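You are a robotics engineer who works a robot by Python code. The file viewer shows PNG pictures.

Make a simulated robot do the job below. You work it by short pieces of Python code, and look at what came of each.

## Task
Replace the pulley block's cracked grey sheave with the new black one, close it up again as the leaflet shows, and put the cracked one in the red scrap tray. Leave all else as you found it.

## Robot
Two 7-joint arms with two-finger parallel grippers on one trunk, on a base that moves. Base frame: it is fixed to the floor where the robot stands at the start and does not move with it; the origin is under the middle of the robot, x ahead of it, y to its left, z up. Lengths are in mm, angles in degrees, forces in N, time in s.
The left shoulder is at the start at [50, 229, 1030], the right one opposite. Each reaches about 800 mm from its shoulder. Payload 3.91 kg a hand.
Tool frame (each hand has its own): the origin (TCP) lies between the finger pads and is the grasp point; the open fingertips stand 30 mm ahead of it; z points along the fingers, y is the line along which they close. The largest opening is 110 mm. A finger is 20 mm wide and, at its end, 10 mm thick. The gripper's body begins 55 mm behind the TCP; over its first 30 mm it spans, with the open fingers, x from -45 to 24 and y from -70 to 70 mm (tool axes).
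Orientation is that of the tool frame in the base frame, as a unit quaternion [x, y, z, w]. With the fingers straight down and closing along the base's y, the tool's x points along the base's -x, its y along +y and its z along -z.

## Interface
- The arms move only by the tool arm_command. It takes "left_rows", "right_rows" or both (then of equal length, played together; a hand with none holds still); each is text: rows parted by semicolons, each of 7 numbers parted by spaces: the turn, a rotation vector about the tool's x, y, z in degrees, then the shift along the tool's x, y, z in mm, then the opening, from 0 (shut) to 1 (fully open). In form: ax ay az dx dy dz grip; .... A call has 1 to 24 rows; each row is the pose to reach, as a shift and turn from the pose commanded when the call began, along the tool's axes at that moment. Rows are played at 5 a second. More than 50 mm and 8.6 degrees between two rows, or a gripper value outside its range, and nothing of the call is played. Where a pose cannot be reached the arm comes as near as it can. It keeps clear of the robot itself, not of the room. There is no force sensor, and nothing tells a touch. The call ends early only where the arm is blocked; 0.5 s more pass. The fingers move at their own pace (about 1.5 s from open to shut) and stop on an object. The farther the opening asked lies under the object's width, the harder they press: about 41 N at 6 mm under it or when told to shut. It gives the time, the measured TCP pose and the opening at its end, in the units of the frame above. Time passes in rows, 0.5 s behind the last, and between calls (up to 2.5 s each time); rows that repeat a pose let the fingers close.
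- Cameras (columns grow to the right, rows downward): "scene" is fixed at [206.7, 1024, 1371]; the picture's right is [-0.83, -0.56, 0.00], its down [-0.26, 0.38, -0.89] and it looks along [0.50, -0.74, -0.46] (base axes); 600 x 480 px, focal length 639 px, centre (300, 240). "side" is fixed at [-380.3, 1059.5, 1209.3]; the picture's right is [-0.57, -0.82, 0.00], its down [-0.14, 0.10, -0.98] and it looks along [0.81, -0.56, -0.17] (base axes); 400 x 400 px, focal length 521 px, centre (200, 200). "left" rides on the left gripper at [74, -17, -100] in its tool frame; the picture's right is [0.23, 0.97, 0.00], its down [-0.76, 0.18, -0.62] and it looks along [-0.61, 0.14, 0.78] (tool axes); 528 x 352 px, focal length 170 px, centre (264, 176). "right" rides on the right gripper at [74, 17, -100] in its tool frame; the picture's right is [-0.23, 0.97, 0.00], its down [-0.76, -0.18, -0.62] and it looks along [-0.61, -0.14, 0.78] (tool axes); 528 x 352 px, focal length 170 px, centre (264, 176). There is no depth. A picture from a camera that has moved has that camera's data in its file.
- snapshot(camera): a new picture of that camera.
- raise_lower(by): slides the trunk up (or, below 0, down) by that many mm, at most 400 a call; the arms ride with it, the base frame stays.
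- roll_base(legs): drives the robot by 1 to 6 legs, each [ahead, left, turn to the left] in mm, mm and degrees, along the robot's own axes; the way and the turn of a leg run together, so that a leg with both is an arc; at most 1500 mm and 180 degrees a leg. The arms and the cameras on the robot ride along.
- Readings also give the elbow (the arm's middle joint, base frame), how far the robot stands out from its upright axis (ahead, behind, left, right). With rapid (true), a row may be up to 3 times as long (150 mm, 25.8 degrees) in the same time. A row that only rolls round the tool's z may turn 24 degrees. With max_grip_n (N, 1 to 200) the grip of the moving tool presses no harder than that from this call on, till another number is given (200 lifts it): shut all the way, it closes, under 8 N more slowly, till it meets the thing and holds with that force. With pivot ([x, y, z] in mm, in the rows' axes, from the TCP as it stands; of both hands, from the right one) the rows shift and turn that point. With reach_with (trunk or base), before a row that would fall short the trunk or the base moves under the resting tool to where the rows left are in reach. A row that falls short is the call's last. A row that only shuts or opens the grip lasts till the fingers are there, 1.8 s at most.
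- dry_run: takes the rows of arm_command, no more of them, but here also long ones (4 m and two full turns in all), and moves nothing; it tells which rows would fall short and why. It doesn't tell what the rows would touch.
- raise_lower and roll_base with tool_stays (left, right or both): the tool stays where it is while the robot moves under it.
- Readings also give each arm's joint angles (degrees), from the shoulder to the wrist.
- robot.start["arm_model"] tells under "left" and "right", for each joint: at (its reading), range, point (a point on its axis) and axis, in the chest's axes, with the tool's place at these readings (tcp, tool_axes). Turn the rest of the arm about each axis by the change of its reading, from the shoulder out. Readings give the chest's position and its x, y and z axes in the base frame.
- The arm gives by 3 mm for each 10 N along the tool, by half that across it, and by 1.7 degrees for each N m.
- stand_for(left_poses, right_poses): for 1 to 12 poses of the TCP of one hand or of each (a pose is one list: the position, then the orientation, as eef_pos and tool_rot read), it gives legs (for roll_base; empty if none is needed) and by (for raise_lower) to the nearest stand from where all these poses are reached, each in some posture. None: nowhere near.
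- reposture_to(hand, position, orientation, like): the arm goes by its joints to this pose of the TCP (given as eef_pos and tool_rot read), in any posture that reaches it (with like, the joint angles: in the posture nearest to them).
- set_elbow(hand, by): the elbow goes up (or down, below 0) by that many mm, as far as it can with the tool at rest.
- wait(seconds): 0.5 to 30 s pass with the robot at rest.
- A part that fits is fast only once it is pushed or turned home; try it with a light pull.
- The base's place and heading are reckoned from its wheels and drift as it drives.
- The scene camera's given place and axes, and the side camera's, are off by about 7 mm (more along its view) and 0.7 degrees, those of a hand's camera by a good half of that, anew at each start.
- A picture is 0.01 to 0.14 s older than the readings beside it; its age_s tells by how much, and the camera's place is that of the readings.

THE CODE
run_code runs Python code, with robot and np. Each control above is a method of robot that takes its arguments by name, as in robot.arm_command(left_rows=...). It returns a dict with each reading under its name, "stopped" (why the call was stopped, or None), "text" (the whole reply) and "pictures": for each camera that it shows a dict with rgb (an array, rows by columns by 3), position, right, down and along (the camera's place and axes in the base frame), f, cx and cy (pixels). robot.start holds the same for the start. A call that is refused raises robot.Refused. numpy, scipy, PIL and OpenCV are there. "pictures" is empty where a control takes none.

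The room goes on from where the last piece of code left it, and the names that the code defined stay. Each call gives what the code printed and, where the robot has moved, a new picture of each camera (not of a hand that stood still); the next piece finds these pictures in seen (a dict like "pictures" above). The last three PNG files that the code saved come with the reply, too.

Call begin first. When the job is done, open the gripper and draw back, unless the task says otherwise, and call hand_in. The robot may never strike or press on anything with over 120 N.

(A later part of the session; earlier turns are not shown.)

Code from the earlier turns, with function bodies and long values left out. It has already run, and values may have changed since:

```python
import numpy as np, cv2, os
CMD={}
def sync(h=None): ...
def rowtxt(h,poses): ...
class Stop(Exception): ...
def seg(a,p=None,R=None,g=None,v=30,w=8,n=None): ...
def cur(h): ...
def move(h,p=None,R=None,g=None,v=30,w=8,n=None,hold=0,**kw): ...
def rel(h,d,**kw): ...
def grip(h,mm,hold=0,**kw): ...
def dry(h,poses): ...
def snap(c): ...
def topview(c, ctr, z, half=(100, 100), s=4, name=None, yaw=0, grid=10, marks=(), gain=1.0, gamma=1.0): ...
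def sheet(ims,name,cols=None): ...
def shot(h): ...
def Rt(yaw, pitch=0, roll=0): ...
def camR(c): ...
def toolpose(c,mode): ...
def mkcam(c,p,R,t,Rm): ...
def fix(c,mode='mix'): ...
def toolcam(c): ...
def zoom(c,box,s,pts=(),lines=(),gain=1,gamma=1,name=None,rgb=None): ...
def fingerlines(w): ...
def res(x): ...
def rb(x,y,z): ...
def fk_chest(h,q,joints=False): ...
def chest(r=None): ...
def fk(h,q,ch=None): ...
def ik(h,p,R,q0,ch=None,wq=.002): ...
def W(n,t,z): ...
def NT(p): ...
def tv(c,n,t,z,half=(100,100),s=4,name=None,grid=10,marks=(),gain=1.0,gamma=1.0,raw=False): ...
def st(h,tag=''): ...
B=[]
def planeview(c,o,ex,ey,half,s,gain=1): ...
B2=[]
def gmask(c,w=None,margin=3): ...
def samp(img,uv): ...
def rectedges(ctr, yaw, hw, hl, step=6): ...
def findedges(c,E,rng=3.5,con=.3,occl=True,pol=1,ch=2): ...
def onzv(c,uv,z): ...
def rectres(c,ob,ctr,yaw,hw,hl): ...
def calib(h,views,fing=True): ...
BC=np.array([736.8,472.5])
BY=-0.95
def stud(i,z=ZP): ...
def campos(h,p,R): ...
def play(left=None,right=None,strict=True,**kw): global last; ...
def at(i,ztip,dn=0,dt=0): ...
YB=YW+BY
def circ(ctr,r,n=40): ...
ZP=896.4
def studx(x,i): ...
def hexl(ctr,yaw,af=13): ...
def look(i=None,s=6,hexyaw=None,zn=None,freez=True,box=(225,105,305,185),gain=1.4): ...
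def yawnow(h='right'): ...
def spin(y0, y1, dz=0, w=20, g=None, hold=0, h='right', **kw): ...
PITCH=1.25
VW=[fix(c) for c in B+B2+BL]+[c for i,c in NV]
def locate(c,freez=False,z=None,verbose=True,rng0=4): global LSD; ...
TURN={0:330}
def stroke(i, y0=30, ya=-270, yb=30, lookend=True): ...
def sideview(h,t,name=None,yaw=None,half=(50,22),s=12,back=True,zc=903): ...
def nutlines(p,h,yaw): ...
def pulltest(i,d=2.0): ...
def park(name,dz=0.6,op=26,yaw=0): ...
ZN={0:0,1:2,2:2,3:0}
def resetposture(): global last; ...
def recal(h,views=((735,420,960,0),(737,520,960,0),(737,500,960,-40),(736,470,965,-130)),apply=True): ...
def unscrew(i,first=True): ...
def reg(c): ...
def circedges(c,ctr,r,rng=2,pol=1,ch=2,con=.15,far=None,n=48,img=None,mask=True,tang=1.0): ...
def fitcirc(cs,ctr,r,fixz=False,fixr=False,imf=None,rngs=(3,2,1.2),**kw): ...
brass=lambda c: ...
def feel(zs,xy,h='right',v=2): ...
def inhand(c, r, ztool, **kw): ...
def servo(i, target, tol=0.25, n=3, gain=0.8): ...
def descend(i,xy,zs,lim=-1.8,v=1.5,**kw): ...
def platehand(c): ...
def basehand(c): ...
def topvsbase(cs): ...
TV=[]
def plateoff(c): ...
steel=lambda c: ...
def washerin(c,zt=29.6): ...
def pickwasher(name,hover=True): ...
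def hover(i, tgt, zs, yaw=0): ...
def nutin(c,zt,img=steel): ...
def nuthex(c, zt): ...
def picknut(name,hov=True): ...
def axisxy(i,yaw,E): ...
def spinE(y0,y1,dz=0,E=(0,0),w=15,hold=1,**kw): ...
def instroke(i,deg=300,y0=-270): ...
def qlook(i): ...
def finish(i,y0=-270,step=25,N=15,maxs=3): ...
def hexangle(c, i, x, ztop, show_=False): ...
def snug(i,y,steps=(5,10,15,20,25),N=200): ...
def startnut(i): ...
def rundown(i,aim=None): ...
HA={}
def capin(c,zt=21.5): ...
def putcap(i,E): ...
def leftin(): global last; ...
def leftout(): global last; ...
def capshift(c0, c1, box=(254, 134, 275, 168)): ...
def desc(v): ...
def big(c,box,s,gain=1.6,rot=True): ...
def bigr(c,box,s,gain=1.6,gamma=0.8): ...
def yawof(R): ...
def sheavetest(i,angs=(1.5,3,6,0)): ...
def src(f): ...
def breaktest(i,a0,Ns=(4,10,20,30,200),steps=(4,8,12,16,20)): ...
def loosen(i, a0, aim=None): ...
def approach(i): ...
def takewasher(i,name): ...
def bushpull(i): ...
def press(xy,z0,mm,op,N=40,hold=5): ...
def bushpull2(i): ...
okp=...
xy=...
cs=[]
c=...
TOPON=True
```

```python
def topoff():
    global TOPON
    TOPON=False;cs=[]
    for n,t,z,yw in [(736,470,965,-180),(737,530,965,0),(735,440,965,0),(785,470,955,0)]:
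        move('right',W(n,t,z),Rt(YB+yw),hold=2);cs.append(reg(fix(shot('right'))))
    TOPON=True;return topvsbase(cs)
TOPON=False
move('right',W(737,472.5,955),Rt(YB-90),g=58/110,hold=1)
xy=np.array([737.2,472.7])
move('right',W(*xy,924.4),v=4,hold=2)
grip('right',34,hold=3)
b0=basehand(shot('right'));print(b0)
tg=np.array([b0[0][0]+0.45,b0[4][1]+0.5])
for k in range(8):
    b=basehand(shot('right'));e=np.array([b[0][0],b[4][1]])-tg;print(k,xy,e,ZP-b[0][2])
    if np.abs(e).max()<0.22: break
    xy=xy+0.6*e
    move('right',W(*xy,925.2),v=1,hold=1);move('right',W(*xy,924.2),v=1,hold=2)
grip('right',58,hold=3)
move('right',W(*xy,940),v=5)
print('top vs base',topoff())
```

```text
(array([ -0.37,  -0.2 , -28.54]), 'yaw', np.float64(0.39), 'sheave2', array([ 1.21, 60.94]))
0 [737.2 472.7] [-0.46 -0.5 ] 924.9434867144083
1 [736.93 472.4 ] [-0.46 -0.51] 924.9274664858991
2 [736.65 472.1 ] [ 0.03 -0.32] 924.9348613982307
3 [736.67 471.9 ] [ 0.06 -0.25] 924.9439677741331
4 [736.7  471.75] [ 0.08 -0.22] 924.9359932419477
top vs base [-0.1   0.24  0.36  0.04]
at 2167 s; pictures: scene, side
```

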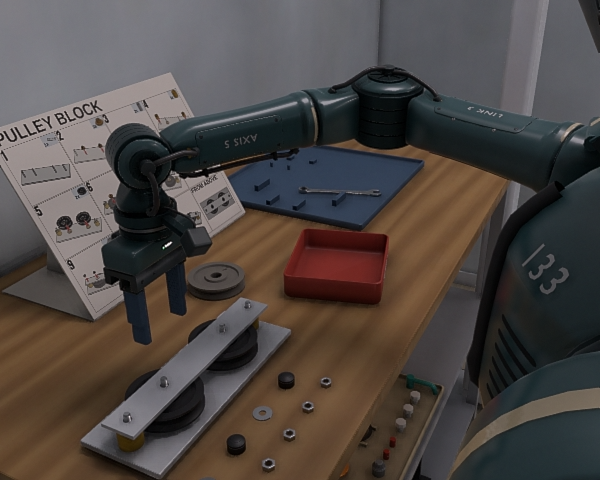

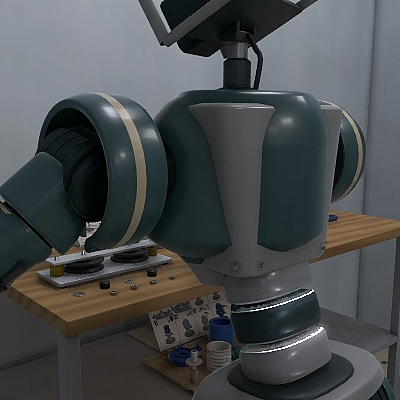

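```python
move('right',W(736.8,472.5,950),Rt(YB),g=0,hold=3)
move('right',W(736.8,472.5,933),v=5,hold=1)
I=press((736.8,472.5),928.0,0,0,N=40)
move('right',W(736.8,472.5,960),v=8)
print('top vs base',topoff())
resetposture();recal('right')
c,hh=pickwasher('w1')
zb=ZP+30
xy,I1=hover(1,stud(1)[:2]-axisxy(1,0,hh),zb+np.array([24,20,17]))
sheet([I,zoom(c,(235,120,295,180),7,gain=1.4),I1],'a.png')
```

```text
before 929.00
contact 928.07
 cmd [736.8  472.5  916.07] meas [736.74 471.86 927.  ] fkc [ 502.18  -87.73 -215.09] rerr [ 0.02 -0.34 -0.05] w 0.3 j7 -117.3 ch 1142.8
after 928.08
top vs base [-0.05  0.25  0.34  0.02]
left p [630.1 975.4 959.5] err [-0.03 -1.81 -0.5 ] rerr [-0.1   0.23  0.16] w 109.9 q [13.8, 48.3, -11.5, 120.5, -155.2, 62.2, -146.5]
right p [711.4 573.9 955. ] err [-0.55 -0.78  0.  ] rerr [ 0.    0.   -0.17] w 0.3 q [94.2, 19.4, -96.7, 71.5, -84.6, 86.3, -126.8]
plate d(n,t,z,yaw) [-0.45  0.66 -0.32  0.06] sd [0.05 0.06 0.07 0.03] 45 99
plate d(n,t,z,yaw) [-1.05  0.21 -0.22 -0.12] sd [0.05 0.08 0.08 0.03] 50 99
plate d(n,t,z,yaw) [-0.03  0.64  0.58 -0.01] sd [0.05 0.1  0.1  0.03] 23 71
plate d(n,t,z,yaw) [-0.21  1.07  0.35  0.07] sd [0.06 0.07 0.09 0.04] 25 70
mean [-0.43  0.64  0.1  -0.  ]
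on bench [-1.19  0.82 12.1  24.  ] [-1.19  0.79  4.15 48.  ]
 cmd [641.19 480.82 879.7 ] meas [641.61 481.89 879.2 ] fkc [ 404.15  -77.45 -263.31] rerr [ 0.02 -0.34 -0.4 ] w 34.0 j7 -98.7 ch 1143.6
 cmd [641.19 480.82 879.7 ] meas [641.31 481.94 879.2 ] fkc [ 404.64  -77.66 -262.78] rerr [ 0.01 -0.23 -0.4 ] w 21.2 j7 -98.8 ch 1143.6
in hand [ 0.28  0.05  3.89 48.  ]
  plate [ 0.   -0.22  0.32  0.03] stud-cmd (n,t) [-0.24 -0.16] tip over plate 23.68 w 21.2 j7 -121.8 rerr [ 0.01 -0.23 -0.4 ]
  plate [ 1.04 -0.09 -0.11  0.04] stud-cmd (n,t) [ 0.8  -0.03] tip over plate 20.11 w 21.2 j7 -121.6 rerr [ 0.01 -0.23 -0.4 ]
  plate [ 0.54  0.18 -0.44 -0.03] stud-cmd (n,t) [0.23 0.23] tip over plate 17.44 w 21.2 j7 -121.7 rerr [ 0.01 -0.23 -0.4 ]
mean offset [ 0.54 -0.04]
at 2213 s; pictures: scene, right, side, a.png
```

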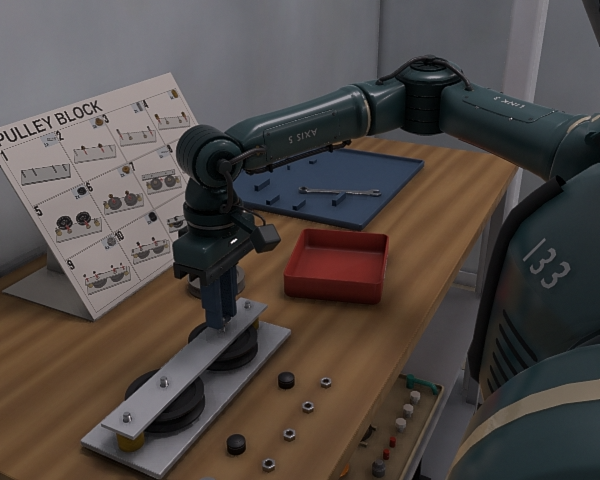

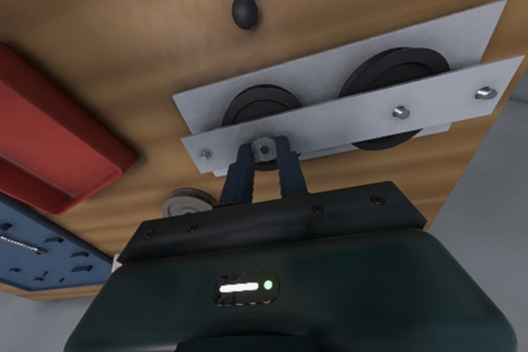

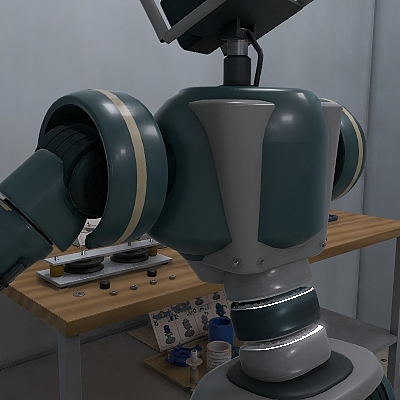

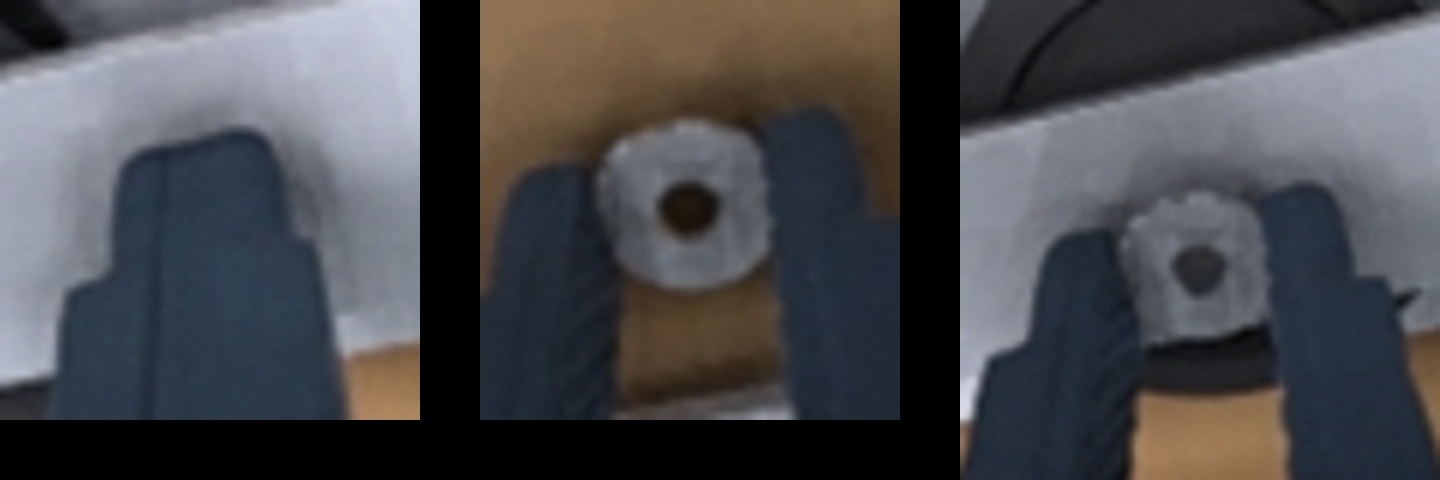

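```python
def putwasher(i,xy):
    ims,ok=descend(i,xy,[941,939.3,938,936.8,934,931,928.8],lim=-1.5,v=1,box=(235,120,295,180),s=6)
    if not ok: return False,ims[-2:]
    move('right',W(*xy,927.6),v=1,hold=2);look(i)
    grip('right',34,hold=3);move('right',W(*xy,934),v=2,hold=1)
    c,x,I=look(i,box=(235,120,295,180),s=6)
    I2=press(xy,930.0,0,13.5,N=35)
    move('right',W(*xy,945),v=4);move('right',W(*xy,960),v=10,g=34/110)
    return True,[I,I2]
ok,ims=putwasher(1,xy);print(ok)
if ok:
    c,hh=pickwasher('w2')
    xy,I1=hover(2,stud(2)[:2]-axisxy(2,0,hh),zb+np.array([24,20,17]))
    ims+=[zoom(c,(235,120,295,180),7,gain=1.4),I1]
sheet(ims,'a.png')
```

```text
z 941.0  plate [ 0.77 -0.17 -0.09 -0.04] stud-cmd (n,t) [-0.09 -0.07] tip over plate 14.69 w 21.2 j7 -121.7 rerr [ 0.01 -0.23 -0.4 ]
z 939.3  plate [ 0.81  0.   -0.72 -0.06] stud-cmd (n,t) [-0.08  0.11] tip over plate 13.62 w 21.2 j7 -121.7 rerr [ 0.01 -0.23 -0.4 ]
z 938.0  plate [ 0.74  0.09  0.2  -0.12] stud-cmd (n,t) [-0.21  0.19] tip over plate 11.40 w 21.2 j7 -121.7 rerr [ 0.01 -0.23 -0.4 ]
z 936.8  plate [ 0.87  0.1   0.03 -0.12] stud-cmd (n,t) [-0.08  0.2 ] tip over plate 10.37 w 21.2 j7 -121.7 rerr [ 0.01 -0.23 -0.4 ]
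z 934.0  plate [ 0.7  -0.02  0.06 -0.01] stud-cmd (n,t) [-0.13  0.08] tip over plate 7.54 w 21.2 j7 -121.6 rerr [ 0.01 -0.23 -0.4 ]
z 931.0  plate [ 0.73 -0.34 -0.21 -0.04] stud-cmd (n,t) [-0.14 -0.24] tip over plate 4.81 w 21.2 j7 -121.6 rerr [ 0.01 -0.23 -0.4 ]
z 928.8  plate [ 0.74 -0.1  -0.11 -0.  ] stud-cmd (n,t) [-0.09 -0.  ] tip over plate 2.51 w 21.2 j7 -121.6 rerr [ 0.01 -0.23 -0.4 ]
  plate [ 0.75 -0.01 -0.44  0.01] stud-cmd (n,t) [-0.06  0.1 ] tip over plate 1.64 w 21.2 j7 -121.6 rerr [ 0.01 -0.23 -0.4 ]
  plate [ 0.93 -0.09  0.06 -0.08] stud-cmd (n,t) [0.02 0.01] tip over plate 7.54 w 34.2 j7 -121.6 rerr [ 0.01 -0.23 -0.4 ]
before 931.26
contact 930.30
 cmd [736.63 412.41 919.8 ] meas [735.42 412.87 930.  ] fkc [ 500.14 -146.87 -210.46] rerr [ 0.04 -0.57 -0.51] w 13.1 j7 -121.6 ch 1139.6
after 930.18
True
on bench [ 0.43  0.47 12.   27.  ] [ 0.47  0.55  4.2  48.  ]
 cmd [639.57 600.47 879.7 ] meas [639.32 600.67 879.9 ] fkc [ 404.27   42.08 -260.05] rerr [ 0.01 -0.23 -0.4 ] w 34.5 j7 -92.9 ch 1139.6
 cmd [639.57 600.47 879.7 ] meas [639.33 600.77 879.9 ] fkc [ 404.27   42.08 -260.05] rerr [ 0.01 -0.23 -0.4 ] w 21.2 j7 -92.9 ch 1139.6
in hand [ 0.67  0.11  3.84 48.  ]
  plate [-0.55  0.36  0.2   0.  ] stud-cmd (n,t) [-1.22  0.48] tip over plate 23.80 w 21.2 j7 -114.1 rerr [ 0.01 -0.23 -0.4 ]
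  plate [-0.5   0.34  0.55 -0.11] stud-cmd (n,t) [-1.05  0.46] tip over plate 19.45 w 21.2 j7 -114.1 rerr [ 0.01 -0.23 -0.4 ]
  plate [ 0.78  0.44 -0.32 -0.07] stud-cmd (n,t) [0.19 0.56] tip over plate 17.32 w 21.2 j7 -113.9 rerr [ 0.01 -0.23 -0.4 ]
mean offset [-0.03  0.38]
at 2248 s; pictures: scene, right, side, a.png
```

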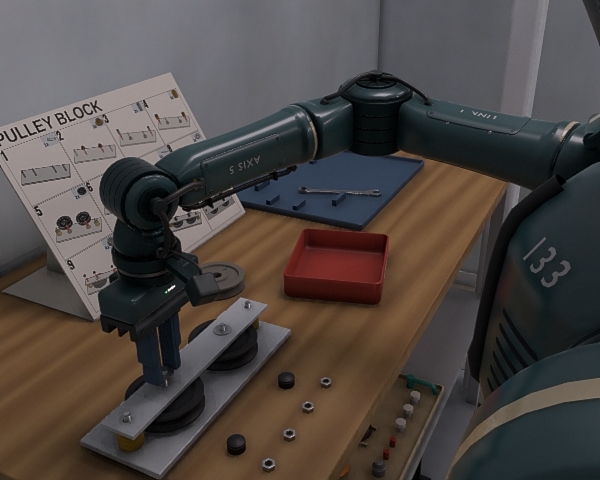

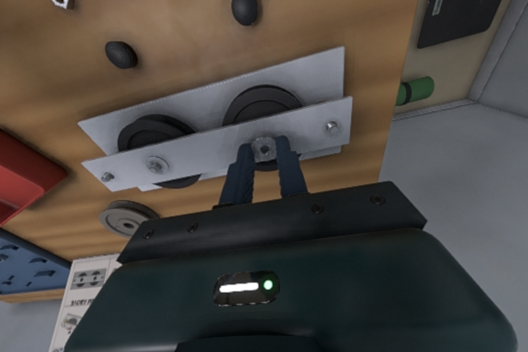

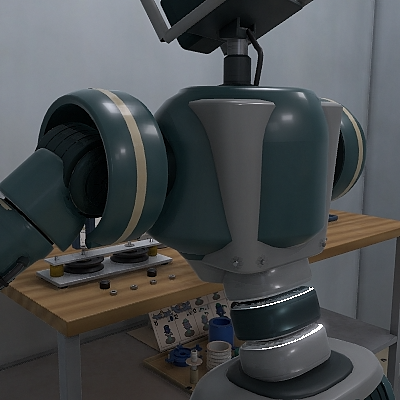

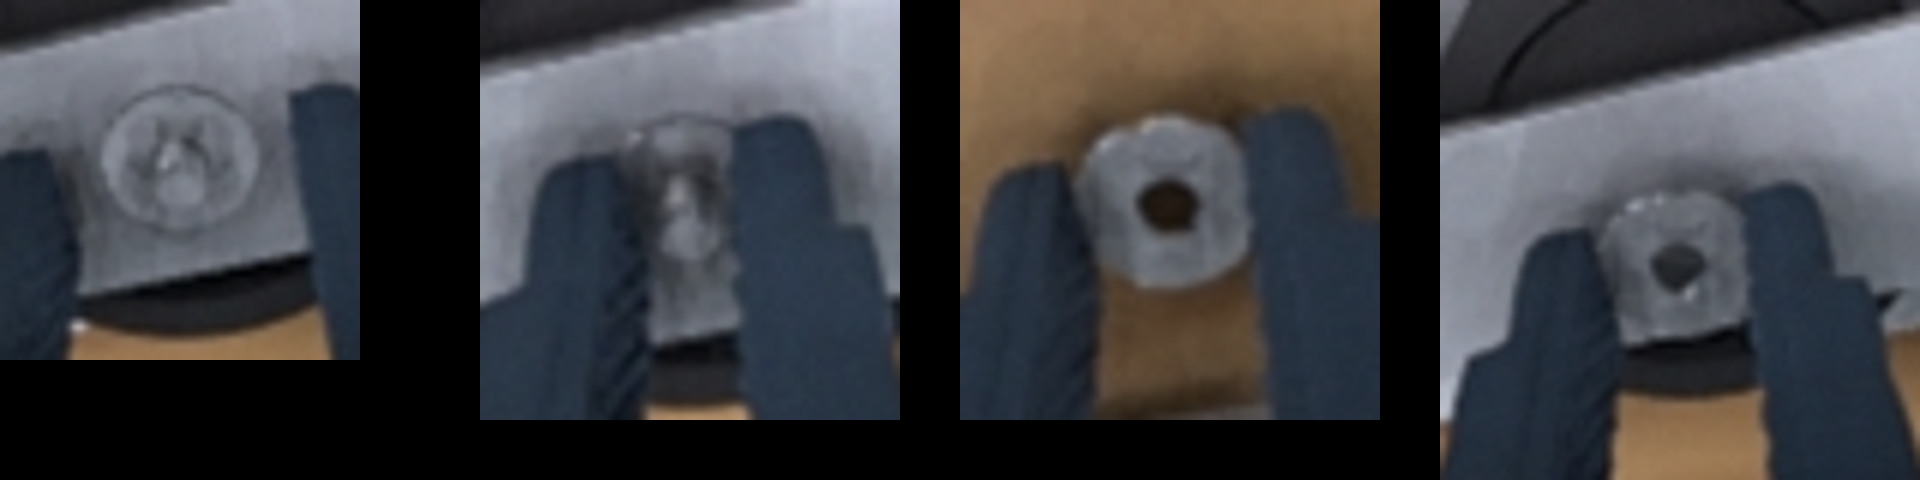

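```python
ok,ims=putwasher(2,xy);print(ok)
if ok:
    resetposture();recal('right')
    held,im2=startnut(0);print('held',held);ims+=im2
sheet(ims,'a.png')
```

```text
z 941.0  plate [ 0.28  0.15  0.06 -0.1 ] stud-cmd (n,t) [-0.26 -0.11] tip over plate 14.54 w 21.2 j7 -113.9 rerr [ 0.01 -0.23 -0.4 ]
z 939.3  plate [ 0.26  0.28 -0.25 -0.11] stud-cmd (n,t) [-0.26  0.02] tip over plate 13.15 w 21.2 j7 -113.9 rerr [ 0.01 -0.23 -0.4 ]
z 938.0  plate [ 0.29  0.34  0.48 -0.04] stud-cmd (n,t) [-0.31  0.08] tip over plate 11.12 w 21.2 j7 -113.9 rerr [ 0.01 -0.23 -0.4 ]
z 936.8  plate [ 0.28  0.35  0.48 -0.02] stud-cmd (n,t) [-0.34  0.1 ] tip over plate 9.92 w 21.2 j7 -113.9 rerr [ 0.01 -0.23 -0.4 ]
z 934.0  plate [ 0.21  0.38  0.5  -0.01] stud-cmd (n,t) [-0.42  0.12] tip over plate 7.10 w 21.2 j7 -113.9 rerr [ 0.01 -0.23 -0.4 ]
z 931.0  plate [ 0.26  0.46  0.23 -0.03] stud-cmd (n,t) [-0.35  0.2 ] tip over plate 4.37 w 21.2 j7 -113.9 rerr [ 0.01 -0.23 -0.4 ]
z 928.8  plate [ 0.39 -0.02  0.58 -0.02] stud-cmd (n,t) [-0.23 -0.27] tip over plate 1.82 w 21.2 j7 -113.9 rerr [ 0.01 -0.23 -0.4 ]
  plate [ 0.41 -0.05 -0.15 -0.03] stud-cmd (n,t) [-0.2  -0.31] tip over plate 1.35 w 21.2 j7 -113.9 rerr [ 0.01 -0.23 -0.4 ]
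  plate [-0.06  0.1   1.44 -0.07] stud-cmd (n,t) [-0.63 -0.16] tip over plate 6.16 w 34.1 j7 -113.9 rerr [ 0.01 -0.23 -0.4 ]
before 929.98
contact 929.91
 cmd [738.44 532.75 919.41] meas [738.56 534.41 930.2 ] fkc [ 503.89  -26.55 -211.46] rerr [ 0.03 -0.46 -0.4 ] w 13.4 j7 -114.0 ch 1139.9
after 929.99
True
left p [629.6 976.6 960.6] err [-0.53 -0.61  0.6 ] rerr [-0.21  0.13 -0.31] w 109.9 q [14.1, 48.5, -11.2, 121.0, -154.8, 62.8, -146.6]
right p [657.8 630.6 958.5] err [ 0.69  0.26 -1.5 ] rerr [ 0.01 -0.11 -0.4 ] w 34.0 q [96.9, 14.4, -98.0, 79.2, -82.4, 85.0, -114.2]
plate d(n,t,z,yaw) [ 0.66 -0.8   0.51 -0.02] sd [0.05 0.06 0.08 0.03] 49 88
plate d(n,t,z,yaw) [ 0.62  0.22  1.12 -0.16] sd [0.05 0.07 0.07 0.03] 45 92
plate d(n,t,z,yaw) [ 0.92  0.35  1.08 -0.13] sd [0.05 0.12 0.11 0.03] 23 76
plate d(n,t,z,yaw) [ 0.96  0.11  1.51 -0.11] sd [0.05 0.07 0.08 0.03] 27 70
mean [ 0.79 -0.03  1.05 -0.1 ]
on bench [ 0.83  0.39  3.84 48.  ] 0.36818695275241137
before grip [ 0.37 -0.54  3.85 48.  ] -1.388002879908605
before grip [ 0.19  0.08  3.81 48.  ] -0.8747232090410163
 cmd [593.63 400.06 880.9 ] meas [594.63 401.25 882.7 ] fkc [ 357.19 -157.63 -259.27] rerr [-0.09 -0.35 -0.19] w 12.2 j7 -100.3 ch 1139.7
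in hand [ 0.33  0.27  3.79 48.  ]
  plate [ 0.14 -0.25 -1.19 -0.13] stud-cmd (n,t) [-0.73 -0.27] tip over plate 22.19 w 12.2 j7 -159.2 rerr [ 0.04  0.25 -0.22]
  plate [-0.32 -0.05 -0.94  0.03] stud-cmd (n,t) [-0.84 -0.08] tip over plate 17.94 w 12.2 j7 -159.1 rerr [ 0.04  0.25 -0.22]
  plate [-0.18 -0.18 -1.31 -0.04] stud-cmd (n,t) [-0.86 -0.2 ] tip over plate 15.31 w 12.2 j7 -159.1 rerr [ 0.07  0.15 -0.22]
  plate [-0.13 -0.16 -1.15 -0.03] stud-cmd (n,t) [-0.79 -0.18] tip over plate 13.15 w 12.2 j7 -159.0 rerr [ 0.07  0.15 -0.22]
mean offset [-0.21 -0.16]
z 937.4  plate [-0.56 -0.32 -0.96  0.06] stud-cmd (n,t) [-0.81 -0.19] tip over plate 11.96 w 12.2 j7 -159.0 rerr [ 0.07  0.15 -0.22]
z 936.2  plate [-0.06 -0.46 -1.4   0.01] stud-cmd (n,t) [-0.41 -0.32] tip over plate 11.20 w 12.2 j7 -158.8 rerr [-0.11 -0.04 -0.22]
held up at 937.5969025917874
unexpected height 9.799999999999955
held False
at 2298 s; pictures: scene, right, side, a.png
```

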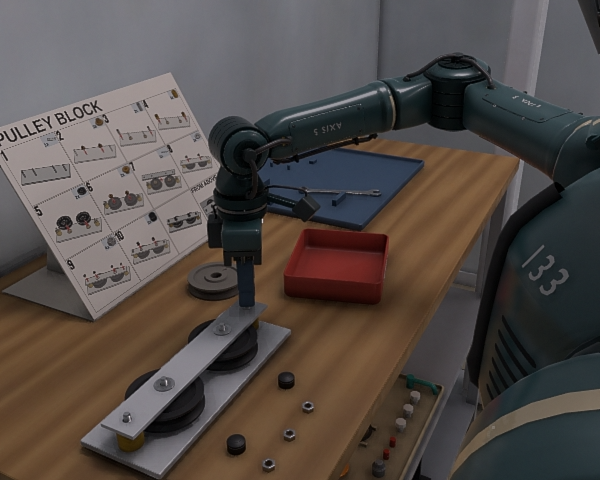

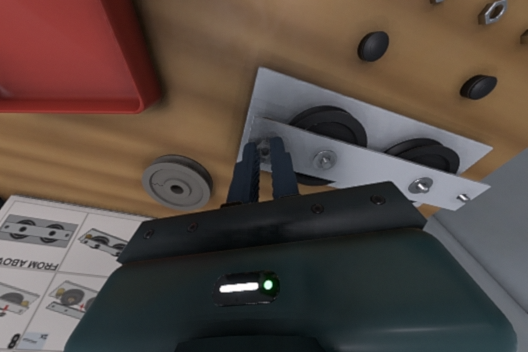

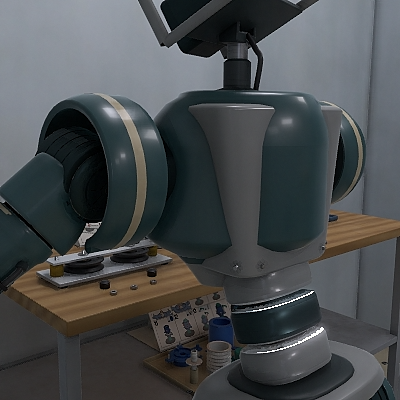

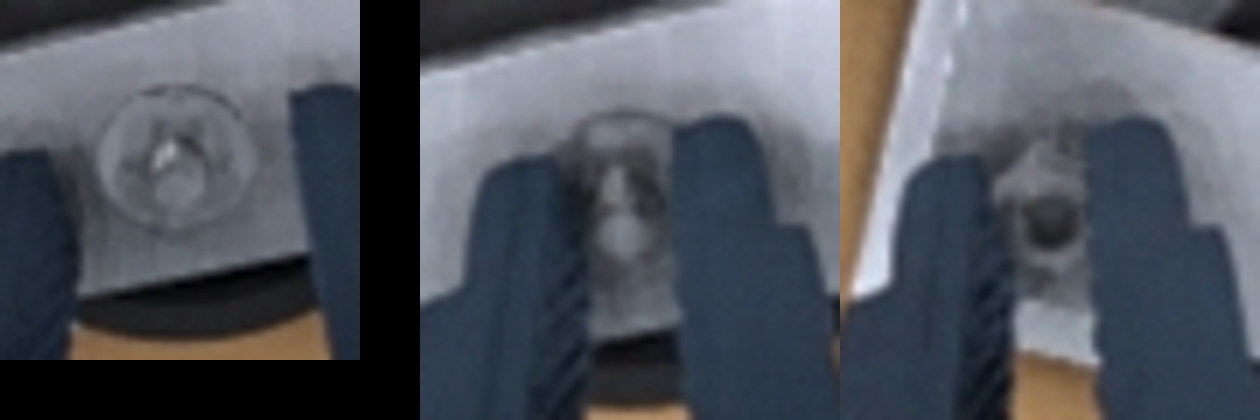

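```python
CMD['right']=(CMD['right'][0]+np.array([0,0,1.15]),CMD['right'][1])
hh=nutin(shot('right'),26.5);print(hh)
i=0;E=np.array([0.33+0.2,0.27]);xy=NT(CMD['right'][0])[:2];zb=ZP+30+ZN[i]
ims,ok=descend(i,xy,zb+np.array([10.3,9.5,8.7,7.9,7.1,6.3]),lim=-1.1,v=0.8,box=(235,120,295,180),s=7,gain=1.8)
sheet(ims,'a.png')
```

```text
[ 0.21  0.21  3.85 48.  ]
z 936.7  plate [-0.01 -0.35 -1.    0.01] stud-cmd (n,t) [-0.38 -0.21] tip over plate 11.30 w 12.2 j7 -158.8 rerr [-0.11 -0.04 -0.22]
z 935.9  plate [ 0.34 -0.34 -0.03 -0.01] stud-cmd (n,t) [-0.07 -0.2 ] tip over plate 9.53 w 12.2 j7 -158.8 rerr [ 0.    0.   -0.22]
z 935.1  plate [ 0.33 -0.36 -0.84 -0.02] stud-cmd (n,t) [-0.09 -0.22] tip over plate 9.54 w 12.2 j7 -158.8 rerr [-0.15  0.07 -0.22]
z 934.3  plate [ 0.34 -0.36 -1.62 -0.02] stud-cmd (n,t) [-0.08 -0.23] tip over plate 9.52 w 12.2 j7 -158.8 rerr [-0.15  0.07 -0.22]
held up at 935.9193158131271
at 2301 s; pictures: scene, side, a.png
```

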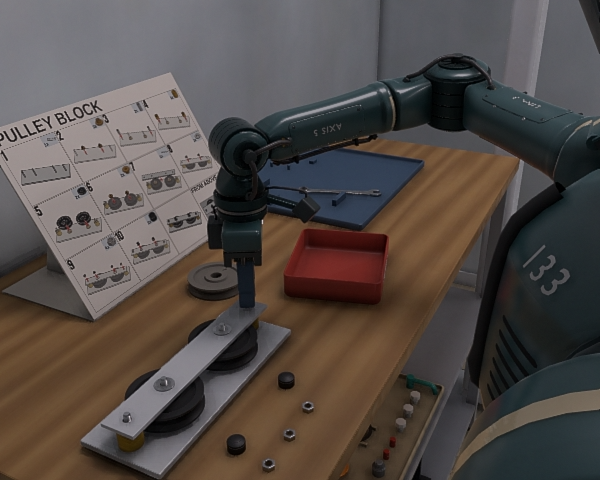

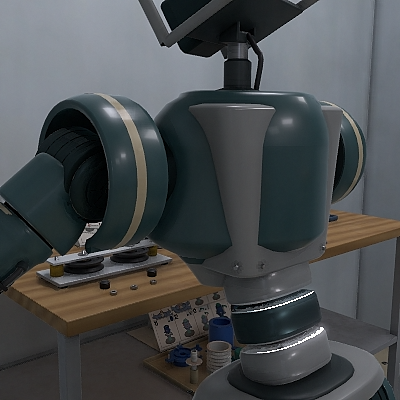

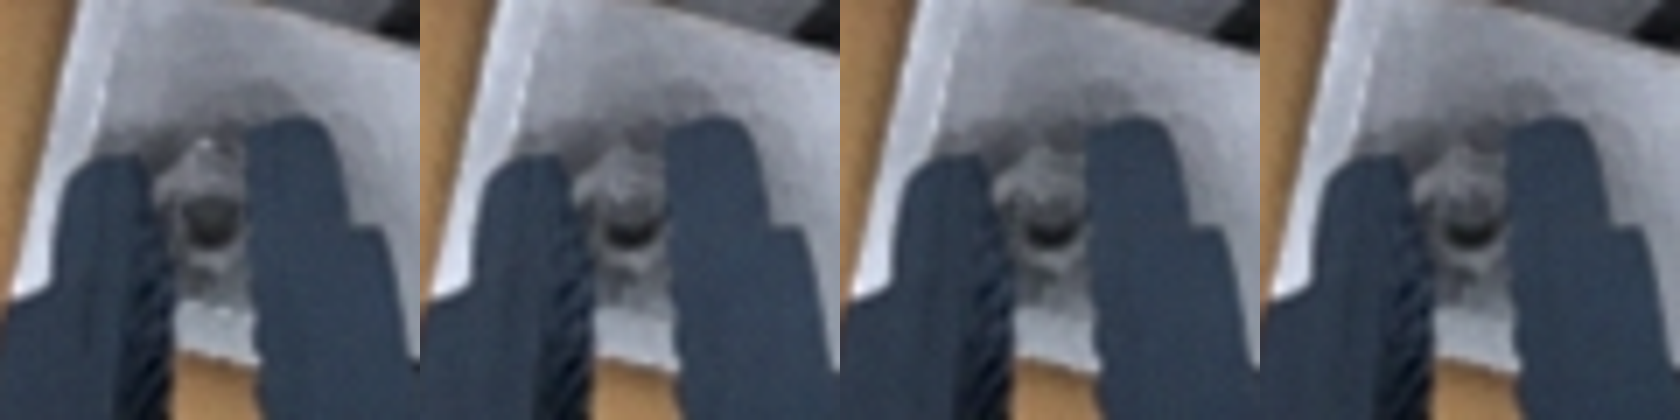

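```python
def catch(i,E):
    spinE(30,-270,-300/360*PITCH,E,w=10,hold=2);c,x,I=look(i,box=(235,120,295,180),s=7,gain=1.8);TURN[i]=300
    rel('right',[0,0,np.clip(ZP-x[2],0,1.5)],v=1,hold=1)
    held,I2=pulltest(i);return held,I
held,I=catch(0,E)
ims=[I]
if held:
    im2,y=rundown(0);ims+=im2[-2:]
sheet(ims,'a.png')
```

```text
plate [ 0.26  0.23 -2.01 -0.04] stud-cmd (n,t) [ 0.11 -0.13] tip over plate 8.87 w 12.2 j7 141.0 rerr [-0.4  -0.11 -0.4 ]
  plate [ 0.03  0.28 -0.57  0.05] stud-cmd (n,t) [ 0.07 -0.09] tip over plate 8.92 w 12.2 j7 141.0 rerr [-0.31 -0.18 -0.4 ]
  plate [ 0.1  -0.63  1.42 -0.03] stud-cmd (n,t) [-0.03 -1.  ] tip over plate 8.94 w 12.2 j7 140.8 rerr [-0.24 -0.1  -0.16]
PULL: plate dz 1.98 -> held
  plate [ 0.33  0.1  -0.46 -0.15] stud-cmd (n,t) [-0.06 -0.26] tip over plate 8.82 w 12.2 j7 140.7 rerr [-0.24 -0.1  -0.16]
  plate [-1.69 -0.49  0.23  0.54] stud-cmd (n,t) [-0.53 -0.56] tip over plate 7.29 w 23.9 j7 -159.1 rerr [ 0.15 -0.07  0.29]
turn 600 w 12.0 12.0
  plate [ 0.15 -0.   -0.54 -0.02] stud-cmd (n,t) [ 0.11 -0.06] tip over plate 7.01 w 12.0 j7 140.4 rerr [ 0.24  0.1  -0.24]
  plate [-0.49  0.13 -0.54  0.21] stud-cmd (n,t) [-0.05  0.07] tip over plate 7.01 w 23.8 j7 -158.8 rerr [ 0.15 -0.07  0.04]
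turn 900 w 12.1 12.1
  plate [ 0.25  0.19 -1.05 -0.09] stud-cmd (n,t) [0.04 0.14] tip over plate 6.48 w 12.1 j7 140.6 rerr [-0.08 -0.09 -0.16]
  plate [-0.9  -0.15  0.11  0.31] stud-cmd (n,t) [-0.24 -0.21] tip over plate 5.33 w 24.1 j7 -158.9 rerr [0.   0.   0.04]
turn 1200 w 12.0 12.0
  plate [ 1.29 -0.03 -0.71 -0.52] stud-cmd (n,t) [ 0.18 -0.06] tip over plate 5.10 w 12.0 j7 140.8 rerr [-0.07 -0.25 -0.16]
  plate [-0.13 -0.1  -0.15 -0.13] stud-cmd (n,t) [-0.43 -0.15] tip over plate 4.54 w 23.9 j7 -158.8 rerr [ 0.15 -0.07 -0.22]
turn 1500 w 12.0 12.0
  plate [ 1.3  -0.03 -0.78 -0.56] stud-cmd (n,t) [ 0.09 -0.06] tip over plate 4.13 w 12.0 j7 141.0 rerr [-0.23 -0.26 -0.24]
  plate [-0.34 -0.3  -1.29  0.09] stud-cmd (n,t) [-0.15 -0.36] tip over plate 4.64 w 24.1 j7 -158.9 rerr [-0.04 -0.25  0.15]
turn 1740 w 12.0 12.0
  plate [-0.15 -0.38  0.25  0.01] stud-cmd (n,t) [-0.12 -0.44] tip over plate 2.27 w 12.0 j7 80.7 rerr [-0.02 -0.11 -0.01]
  plate [ 0.23 -0.36 -1.05 -0.08] stud-cmd (n,t) [ 0.06 -0.41] tip over plate 3.56 w 23.7 j7 -158.9 rerr [ 0.04 -0.11  0.04]
(np.float64(-28.78697620164248), np.float64(0.49371423389319125))
11.9 ['1750: w11.9 b-0.3 r-0.1', '1760: w11.9 b-0.5 r0.1', '1770: w11.9 b-0.4 r-0.2', '1780: w11.9 b-0.3 r0.1', '1790: w11.9 b-0.4 r0.1', '1800: w11.9 b0.1 r0.1', '1810: w12.0 b0.1 r0.2', '1820: w12.0 b-0.2 r0.2', '1830: w12.0 b-0.9 r0.2', '1840: w12.0 b-0.9 r0.6', '1850: w12.2 b-1.1 r0.5', '1860: w12.2 b-0.6 r0.3', '1870: w12.2 b-0.5 r0.7', '1880: w12.9 b-0.3 r0.4']
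  plate [-0.82  0.7   0.49  0.15] stud-cmd (n,t) [-0.5   0.64] tip over plate 1.61 w 24.2 j7 -128.8 rerr [ 0.1   0.24 -0.17]
(np.float64(24.027277545370097), np.float64(0.5635868541136022))
at 2375 s; pictures: scene, right, side, a.png
```

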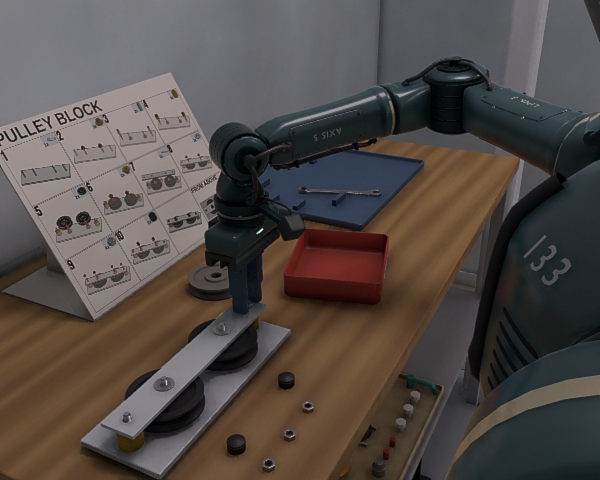

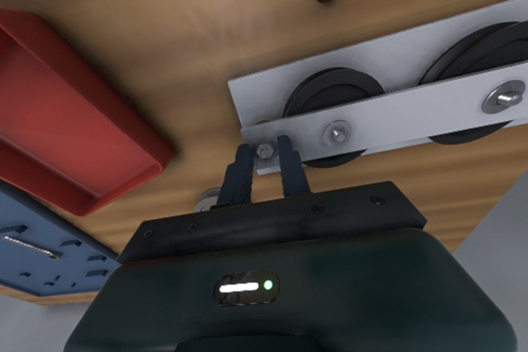

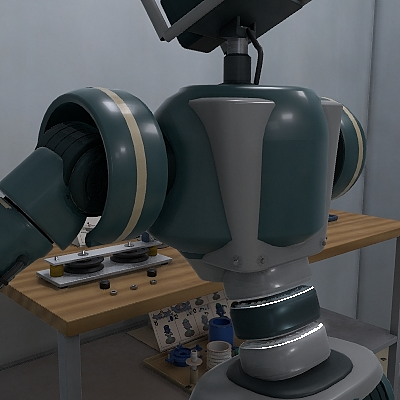

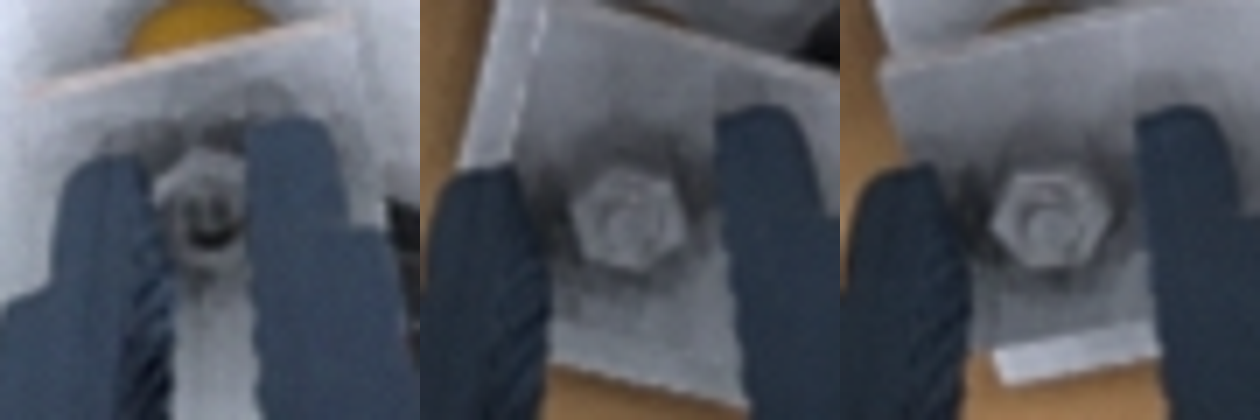

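```python
def snugup(i,a):
    spin(0,a,w=10,hold=2) if abs(a)>0.5 else None
    yy=snug(i,a);spin(yy,0,w=10,hold=2) if abs(yy)>0.5 else move('right',None,Rt(YB),hold=2)
    c,x,I=look(i,box=(235,120,295,180),s=7);an=hexangle(c,i,x,6.5+ZN[i]);print('hex',an);HA[i]=an[0];return I
def zfix(i):
    # bring the tracked command in line with the camera over the block
    ds=[]
    for z in (958,950,944):
        move('right',W(*stud(i)[:2],z),Rt(YB),v=15,hold=2);ds.append(qlook(i)[1]-np.r_[BC,ZP,BY])
    d=np.mean(ds,0);print('fix',d);CMD['right']=(CMD['right'][0]-W(*d[:3]),CMD['right'][1])
    move('right',W(*stud(i)[:2],960),v=15)
def startnut2(i):
    c,hh=picknut('nut%d'%i);E=np.array([hh[0]+0.2,hh[1]]);zb=ZP+30+ZN[i]
    xy,I=hover(i,stud(i)[:2]-axisxy(i,30,E),zb+np.array([21,17,14,12.5]),yaw=30)
    hs=[];ims=[];base=None
    for z in zb+np.array([11.5,10.6,9.7,8.8,7.9,7.0,6.1,5.2]):
        move('right',W(*xy,z),v=0.8,hold=2);print('z %.1f'%z,end='');c,x,I=look(i,box=(235,120,295,180),s=7,gain=1.8);hs.append(z-(x[2]-ZP)-zb)
        if len(hs)>=3 and abs(hs[-1]-hs[-3])<0.25: break
    else: print('no stop');return False,[I]
    print('stop at',hs[-1])
    if hs[-1]>10.3: print('unexpected height');return False,[I]
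    held,I2=catch(i,E);return held,[I,I2]
I=snugup(0,24)
move('right',at(0,935),v=8);zfix(1)
held,ims=startnut2(1);print(held);ims=[I]+ims
if held:
    im2,y=rundown(1);ims+=im2[-1:]
sheet(ims,'a.png')
```

```text
12.0 ['5: w12.2 b-0.0 r0.4', '10: w12.5 b-0.0 r0.4', '15: w13.0 b0.0 r0.4', '20: w13.5 b0.1 r0.1']
  plate [-0.31  0.41  0.41  0.11] stud-cmd (n,t) [-0.07  0.35] tip over plate 1.69 w 24.4 j7 -128.6 rerr [ 0.    0.   -0.17]
hex (np.float64(25.415199398120237), np.float64(0.3830154813357179))
fix [-0.3   0.27 -1.22 -0.01]
on bench [-0.64 -0.33  3.93 48.  ] -1.7792244209469235
before grip [ 0.09  0.65  3.9  48.  ] 1.5615651107720614
 cmd [595.44 449.67 880.9 ] meas [594.91 450.69 880.5 ] fkc [ 359.81 -108.26 -261.71] rerr [ 0.01 -0.11 -0.23] w 12.1 j7 -92.1 ch 1142.7
in hand [-0.24  0.04  3.84 48.  ]
  plate [ 0.12 -0.29  0.35 -0.01] stud-cmd (n,t) [ 0.13 -0.24] tip over plate 22.65 w 12.1 j7 -151.9 rerr [-0.33 -0.11 -0.22]
  plate [ 0.09 -0.29  0.43 -0.  ] stud-cmd (n,t) [ 0.1  -0.23] tip over plate 18.57 w 12.1 j7 -151.8 rerr [-0.33 -0.11 -0.22]
  plate [ 0.05 -0.15  0.7   0.01] stud-cmd (n,t) [ 0.07 -0.1 ] tip over plate 15.30 w 12.1 j7 -151.8 rerr [-0.33 -0.11 -0.22]
  plate [-0.04 -0.24  0.26 -0.06] stud-cmd (n,t) [-0.09 -0.19] tip over plate 14.24 w 12.1 j7 -151.8 rerr [-0.33 -0.11 -0.22]
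mean offset [ 0.04 -0.24]
z 939.9  plate [ 0.07 -0.67  0.48  0.1 ] stud-cmd (n,t) [ 0.15 -0.37] tip over plate 13.02 w 12.1 j7 -151.8 rerr [-0.33 -0.11 -0.22]
z 939.0  plate [-0.42  0.2   0.65  0.02] stud-cmd (n,t) [-0.43  0.5 ] tip over plate 11.95 w 12.1 j7 -151.9 rerr [-0.33 -0.11 -0.22]
z 938.1  plate [ 0.19 -0.81 -0.35 -0.02] stud-cmd (n,t) [ 0.15 -0.51] tip over plate 12.05 w 12.1 j7 -151.8 rerr [-0.33 -0.11 -0.22]
z 937.2  plate [ 0.19 -0.76 -0.09  0.03] stud-cmd (n,t) [ 0.2  -0.46] tip over plate 10.89 w 12.1 j7 -151.8 rerr [-0.33 -0.11 -0.22]
z 936.3  plate [-0.09  0.3   0.82 -0.12] stud-cmd (n,t) [-0.24  0.6 ] tip over plate 9.08 w 12.1 j7 -151.9 rerr [-0.33 -0.11 -0.22]
z 935.4  plate [-0.1   0.01 -0.58 -0.07] stud-cmd (n,t) [-0.19  0.3 ] tip over plate 9.58 w 12.1 j7 -152.0 rerr [-0.11 -0.04 -0.11]
z 934.5  plate [-0.08  0.02 -1.48 -0.07] stud-cmd (n,t) [-0.18  0.31] tip over plate 9.58 w 12.0 j7 -152.0 rerr [ 0.    0.   -0.33]
z 933.6  plate [-0.08  0.02 -2.37 -0.06] stud-cmd (n,t) [-0.16  0.32] tip over plate 9.57 w 12.0 j7 -152.0 rerr [ 0.    0.   -0.33]
stop at 7.574643353280862
  plate [ 0.37 -0.42 -2.67 -0.13] stud-cmd (n,t) [ 0.15 -0.13] tip over plate 8.83 w 12.0 j7 147.0 rerr [ 0.09 -0.08  0.17]
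  plate [ 0.35 -0.41 -1.19 -0.13] stud-cmd (n,t) [ 0.14 -0.13] tip over plate 8.85 w 12.0 j7 147.1 rerr [ 0.09 -0.08  0.17]
  plate [ 0.34 -0.41  0.83 -0.13] stud-cmd (n,t) [ 0.14 -0.13] tip over plate 8.83 w 12.0 j7 147.1 rerr [ 0.09 -0.08  0.17]
PULL: plate dz 2.02 -> held
True
  plate [ 0.36 -0.41 -1.18 -0.14] stud-cmd (n,t) [ 0.13 -0.13] tip over plate 8.84 w 12.0 j7 147.0 rerr [ 0.09 -0.08  0.17]
  plate [-0.01 -0.16  0.03  0.09] stud-cmd (n,t) [-0.02  0.04] tip over plate 9.49 w 23.7 j7 -152.2 rerr [0.   0.   0.04]
turn 600 w 12.0 12.0
  plate [ 0.4  -0.01 -0.43 -0.21] stud-cmd (n,t) [0.07 0.2 ] tip over plate 8.91 w 12.0 j7 147.3 rerr [-0.09  0.08 -0.24]
  plate [ 0.31  0.34  0.51 -0.02] stud-cmd (n,t) [0.19 0.55] tip over plate 7.97 w 24.0 j7 -152.0 rerr [ 0.    0.   -0.22]
turn 900 w 11.9 11.9
  plate [ 0.55  0.08 -0.04 -0.37] stud-cmd (n,t) [0.06 0.29] tip over plate 7.47 w 11.9 j7 147.2 rerr [ 0.08  0.09 -0.24]
  plate [0.27 0.37 0.03 0.09] stud-cmd (n,t) [0.26 0.58] tip over plate 7.40 w 24.1 j7 -151.9 rerr [ 0.07 -0.22 -0.22]
turn 1200 w 11.8 11.8
  plate [ 1.04  0.09 -0.33 -0.88] stud-cmd (n,t) [0.02 0.32] tip over plate 6.72 w 11.8 j7 147.2 rerr [ 0.    0.   -0.24]
  plate [-0.69 -0.46  0.25  0.4 ] stud-cmd (n,t) [-0.38 -0.26] tip over plate 6.15 w 24.3 j7 -152.1 rerr [ 0.15 -0.07 -0.07]
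turn 1500 w 12.0 12.0
  plate [ 0.11 -0.45 -0.11 -0.05] stud-cmd (n,t) [-0.05 -0.25] tip over plate 5.46 w 12.0 j7 147.2 rerr [ 0.    0.   -0.08]
  plate [-0.11 -0.5  -0.6   0.22] stud-cmd (n,t) [ 0.02 -0.29] tip over plate 5.95 w 24.1 j7 -152.1 rerr [ 0.04 -0.11 -0.07]
turn 1740 w 12.1 12.1
  plate [ 0.49 -0.31  0.29 -0.2 ] stud-cmd (n,t) [ 0.17 -0.1 ] tip over plate 4.22 w 12.1 j7 87.6 rerr [ 0.11 -0.02 -0.12]
  plate [-0.16 -0.1   0.79  0.17] stud-cmd (n,t) [-0.09  0.11] tip over plate 3.73 w 24.2 j7 -152.2 rerr [ 0.11  0.04 -0.07]
(np.float64(28.252050393402143), np.float64(0.5865545018117468))
12.1 ['1750: w12.1 b-0.2 r0.0', '1760: w12.1 b-0.3 r0.2', '1770: w12.1 b-0.1 r0.1', '1780: w12.2 b-0.2 r-0.0', '1790: w12.2 b-0.2 r-0.0', '1800: w12.2 b-0.1 r0.4', '1810: w12.2 b-0.2 r0.3', '1820: w12.3 b-0.2 r0.5', '1830: w12.3 b-0.2 r0.1', '1840: w12.0 b-0.1 r0.3', '1850: w12.1 b-0.1 r0.2', '1860: w12.1 b-0.3 r0.4', '1870: w12.4 b-0.3 r0.5', '1880: w12.7 b-0.3 r0.4', '1890: w13.1 b-0.3 r0.2']
  plate [-0.6  -0.21 -0.16  0.59] stud-cmd (n,t) [-0.09 -0.01] tip over plate 4.26 w 24.7 j7 -122.1 rerr [ 0.12 -0.11  0.06]
(np.float64(14.52068044786769), np.float64(0.4335262468092779))
at 2498 s; pictures: scene, right, side, a.png
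```

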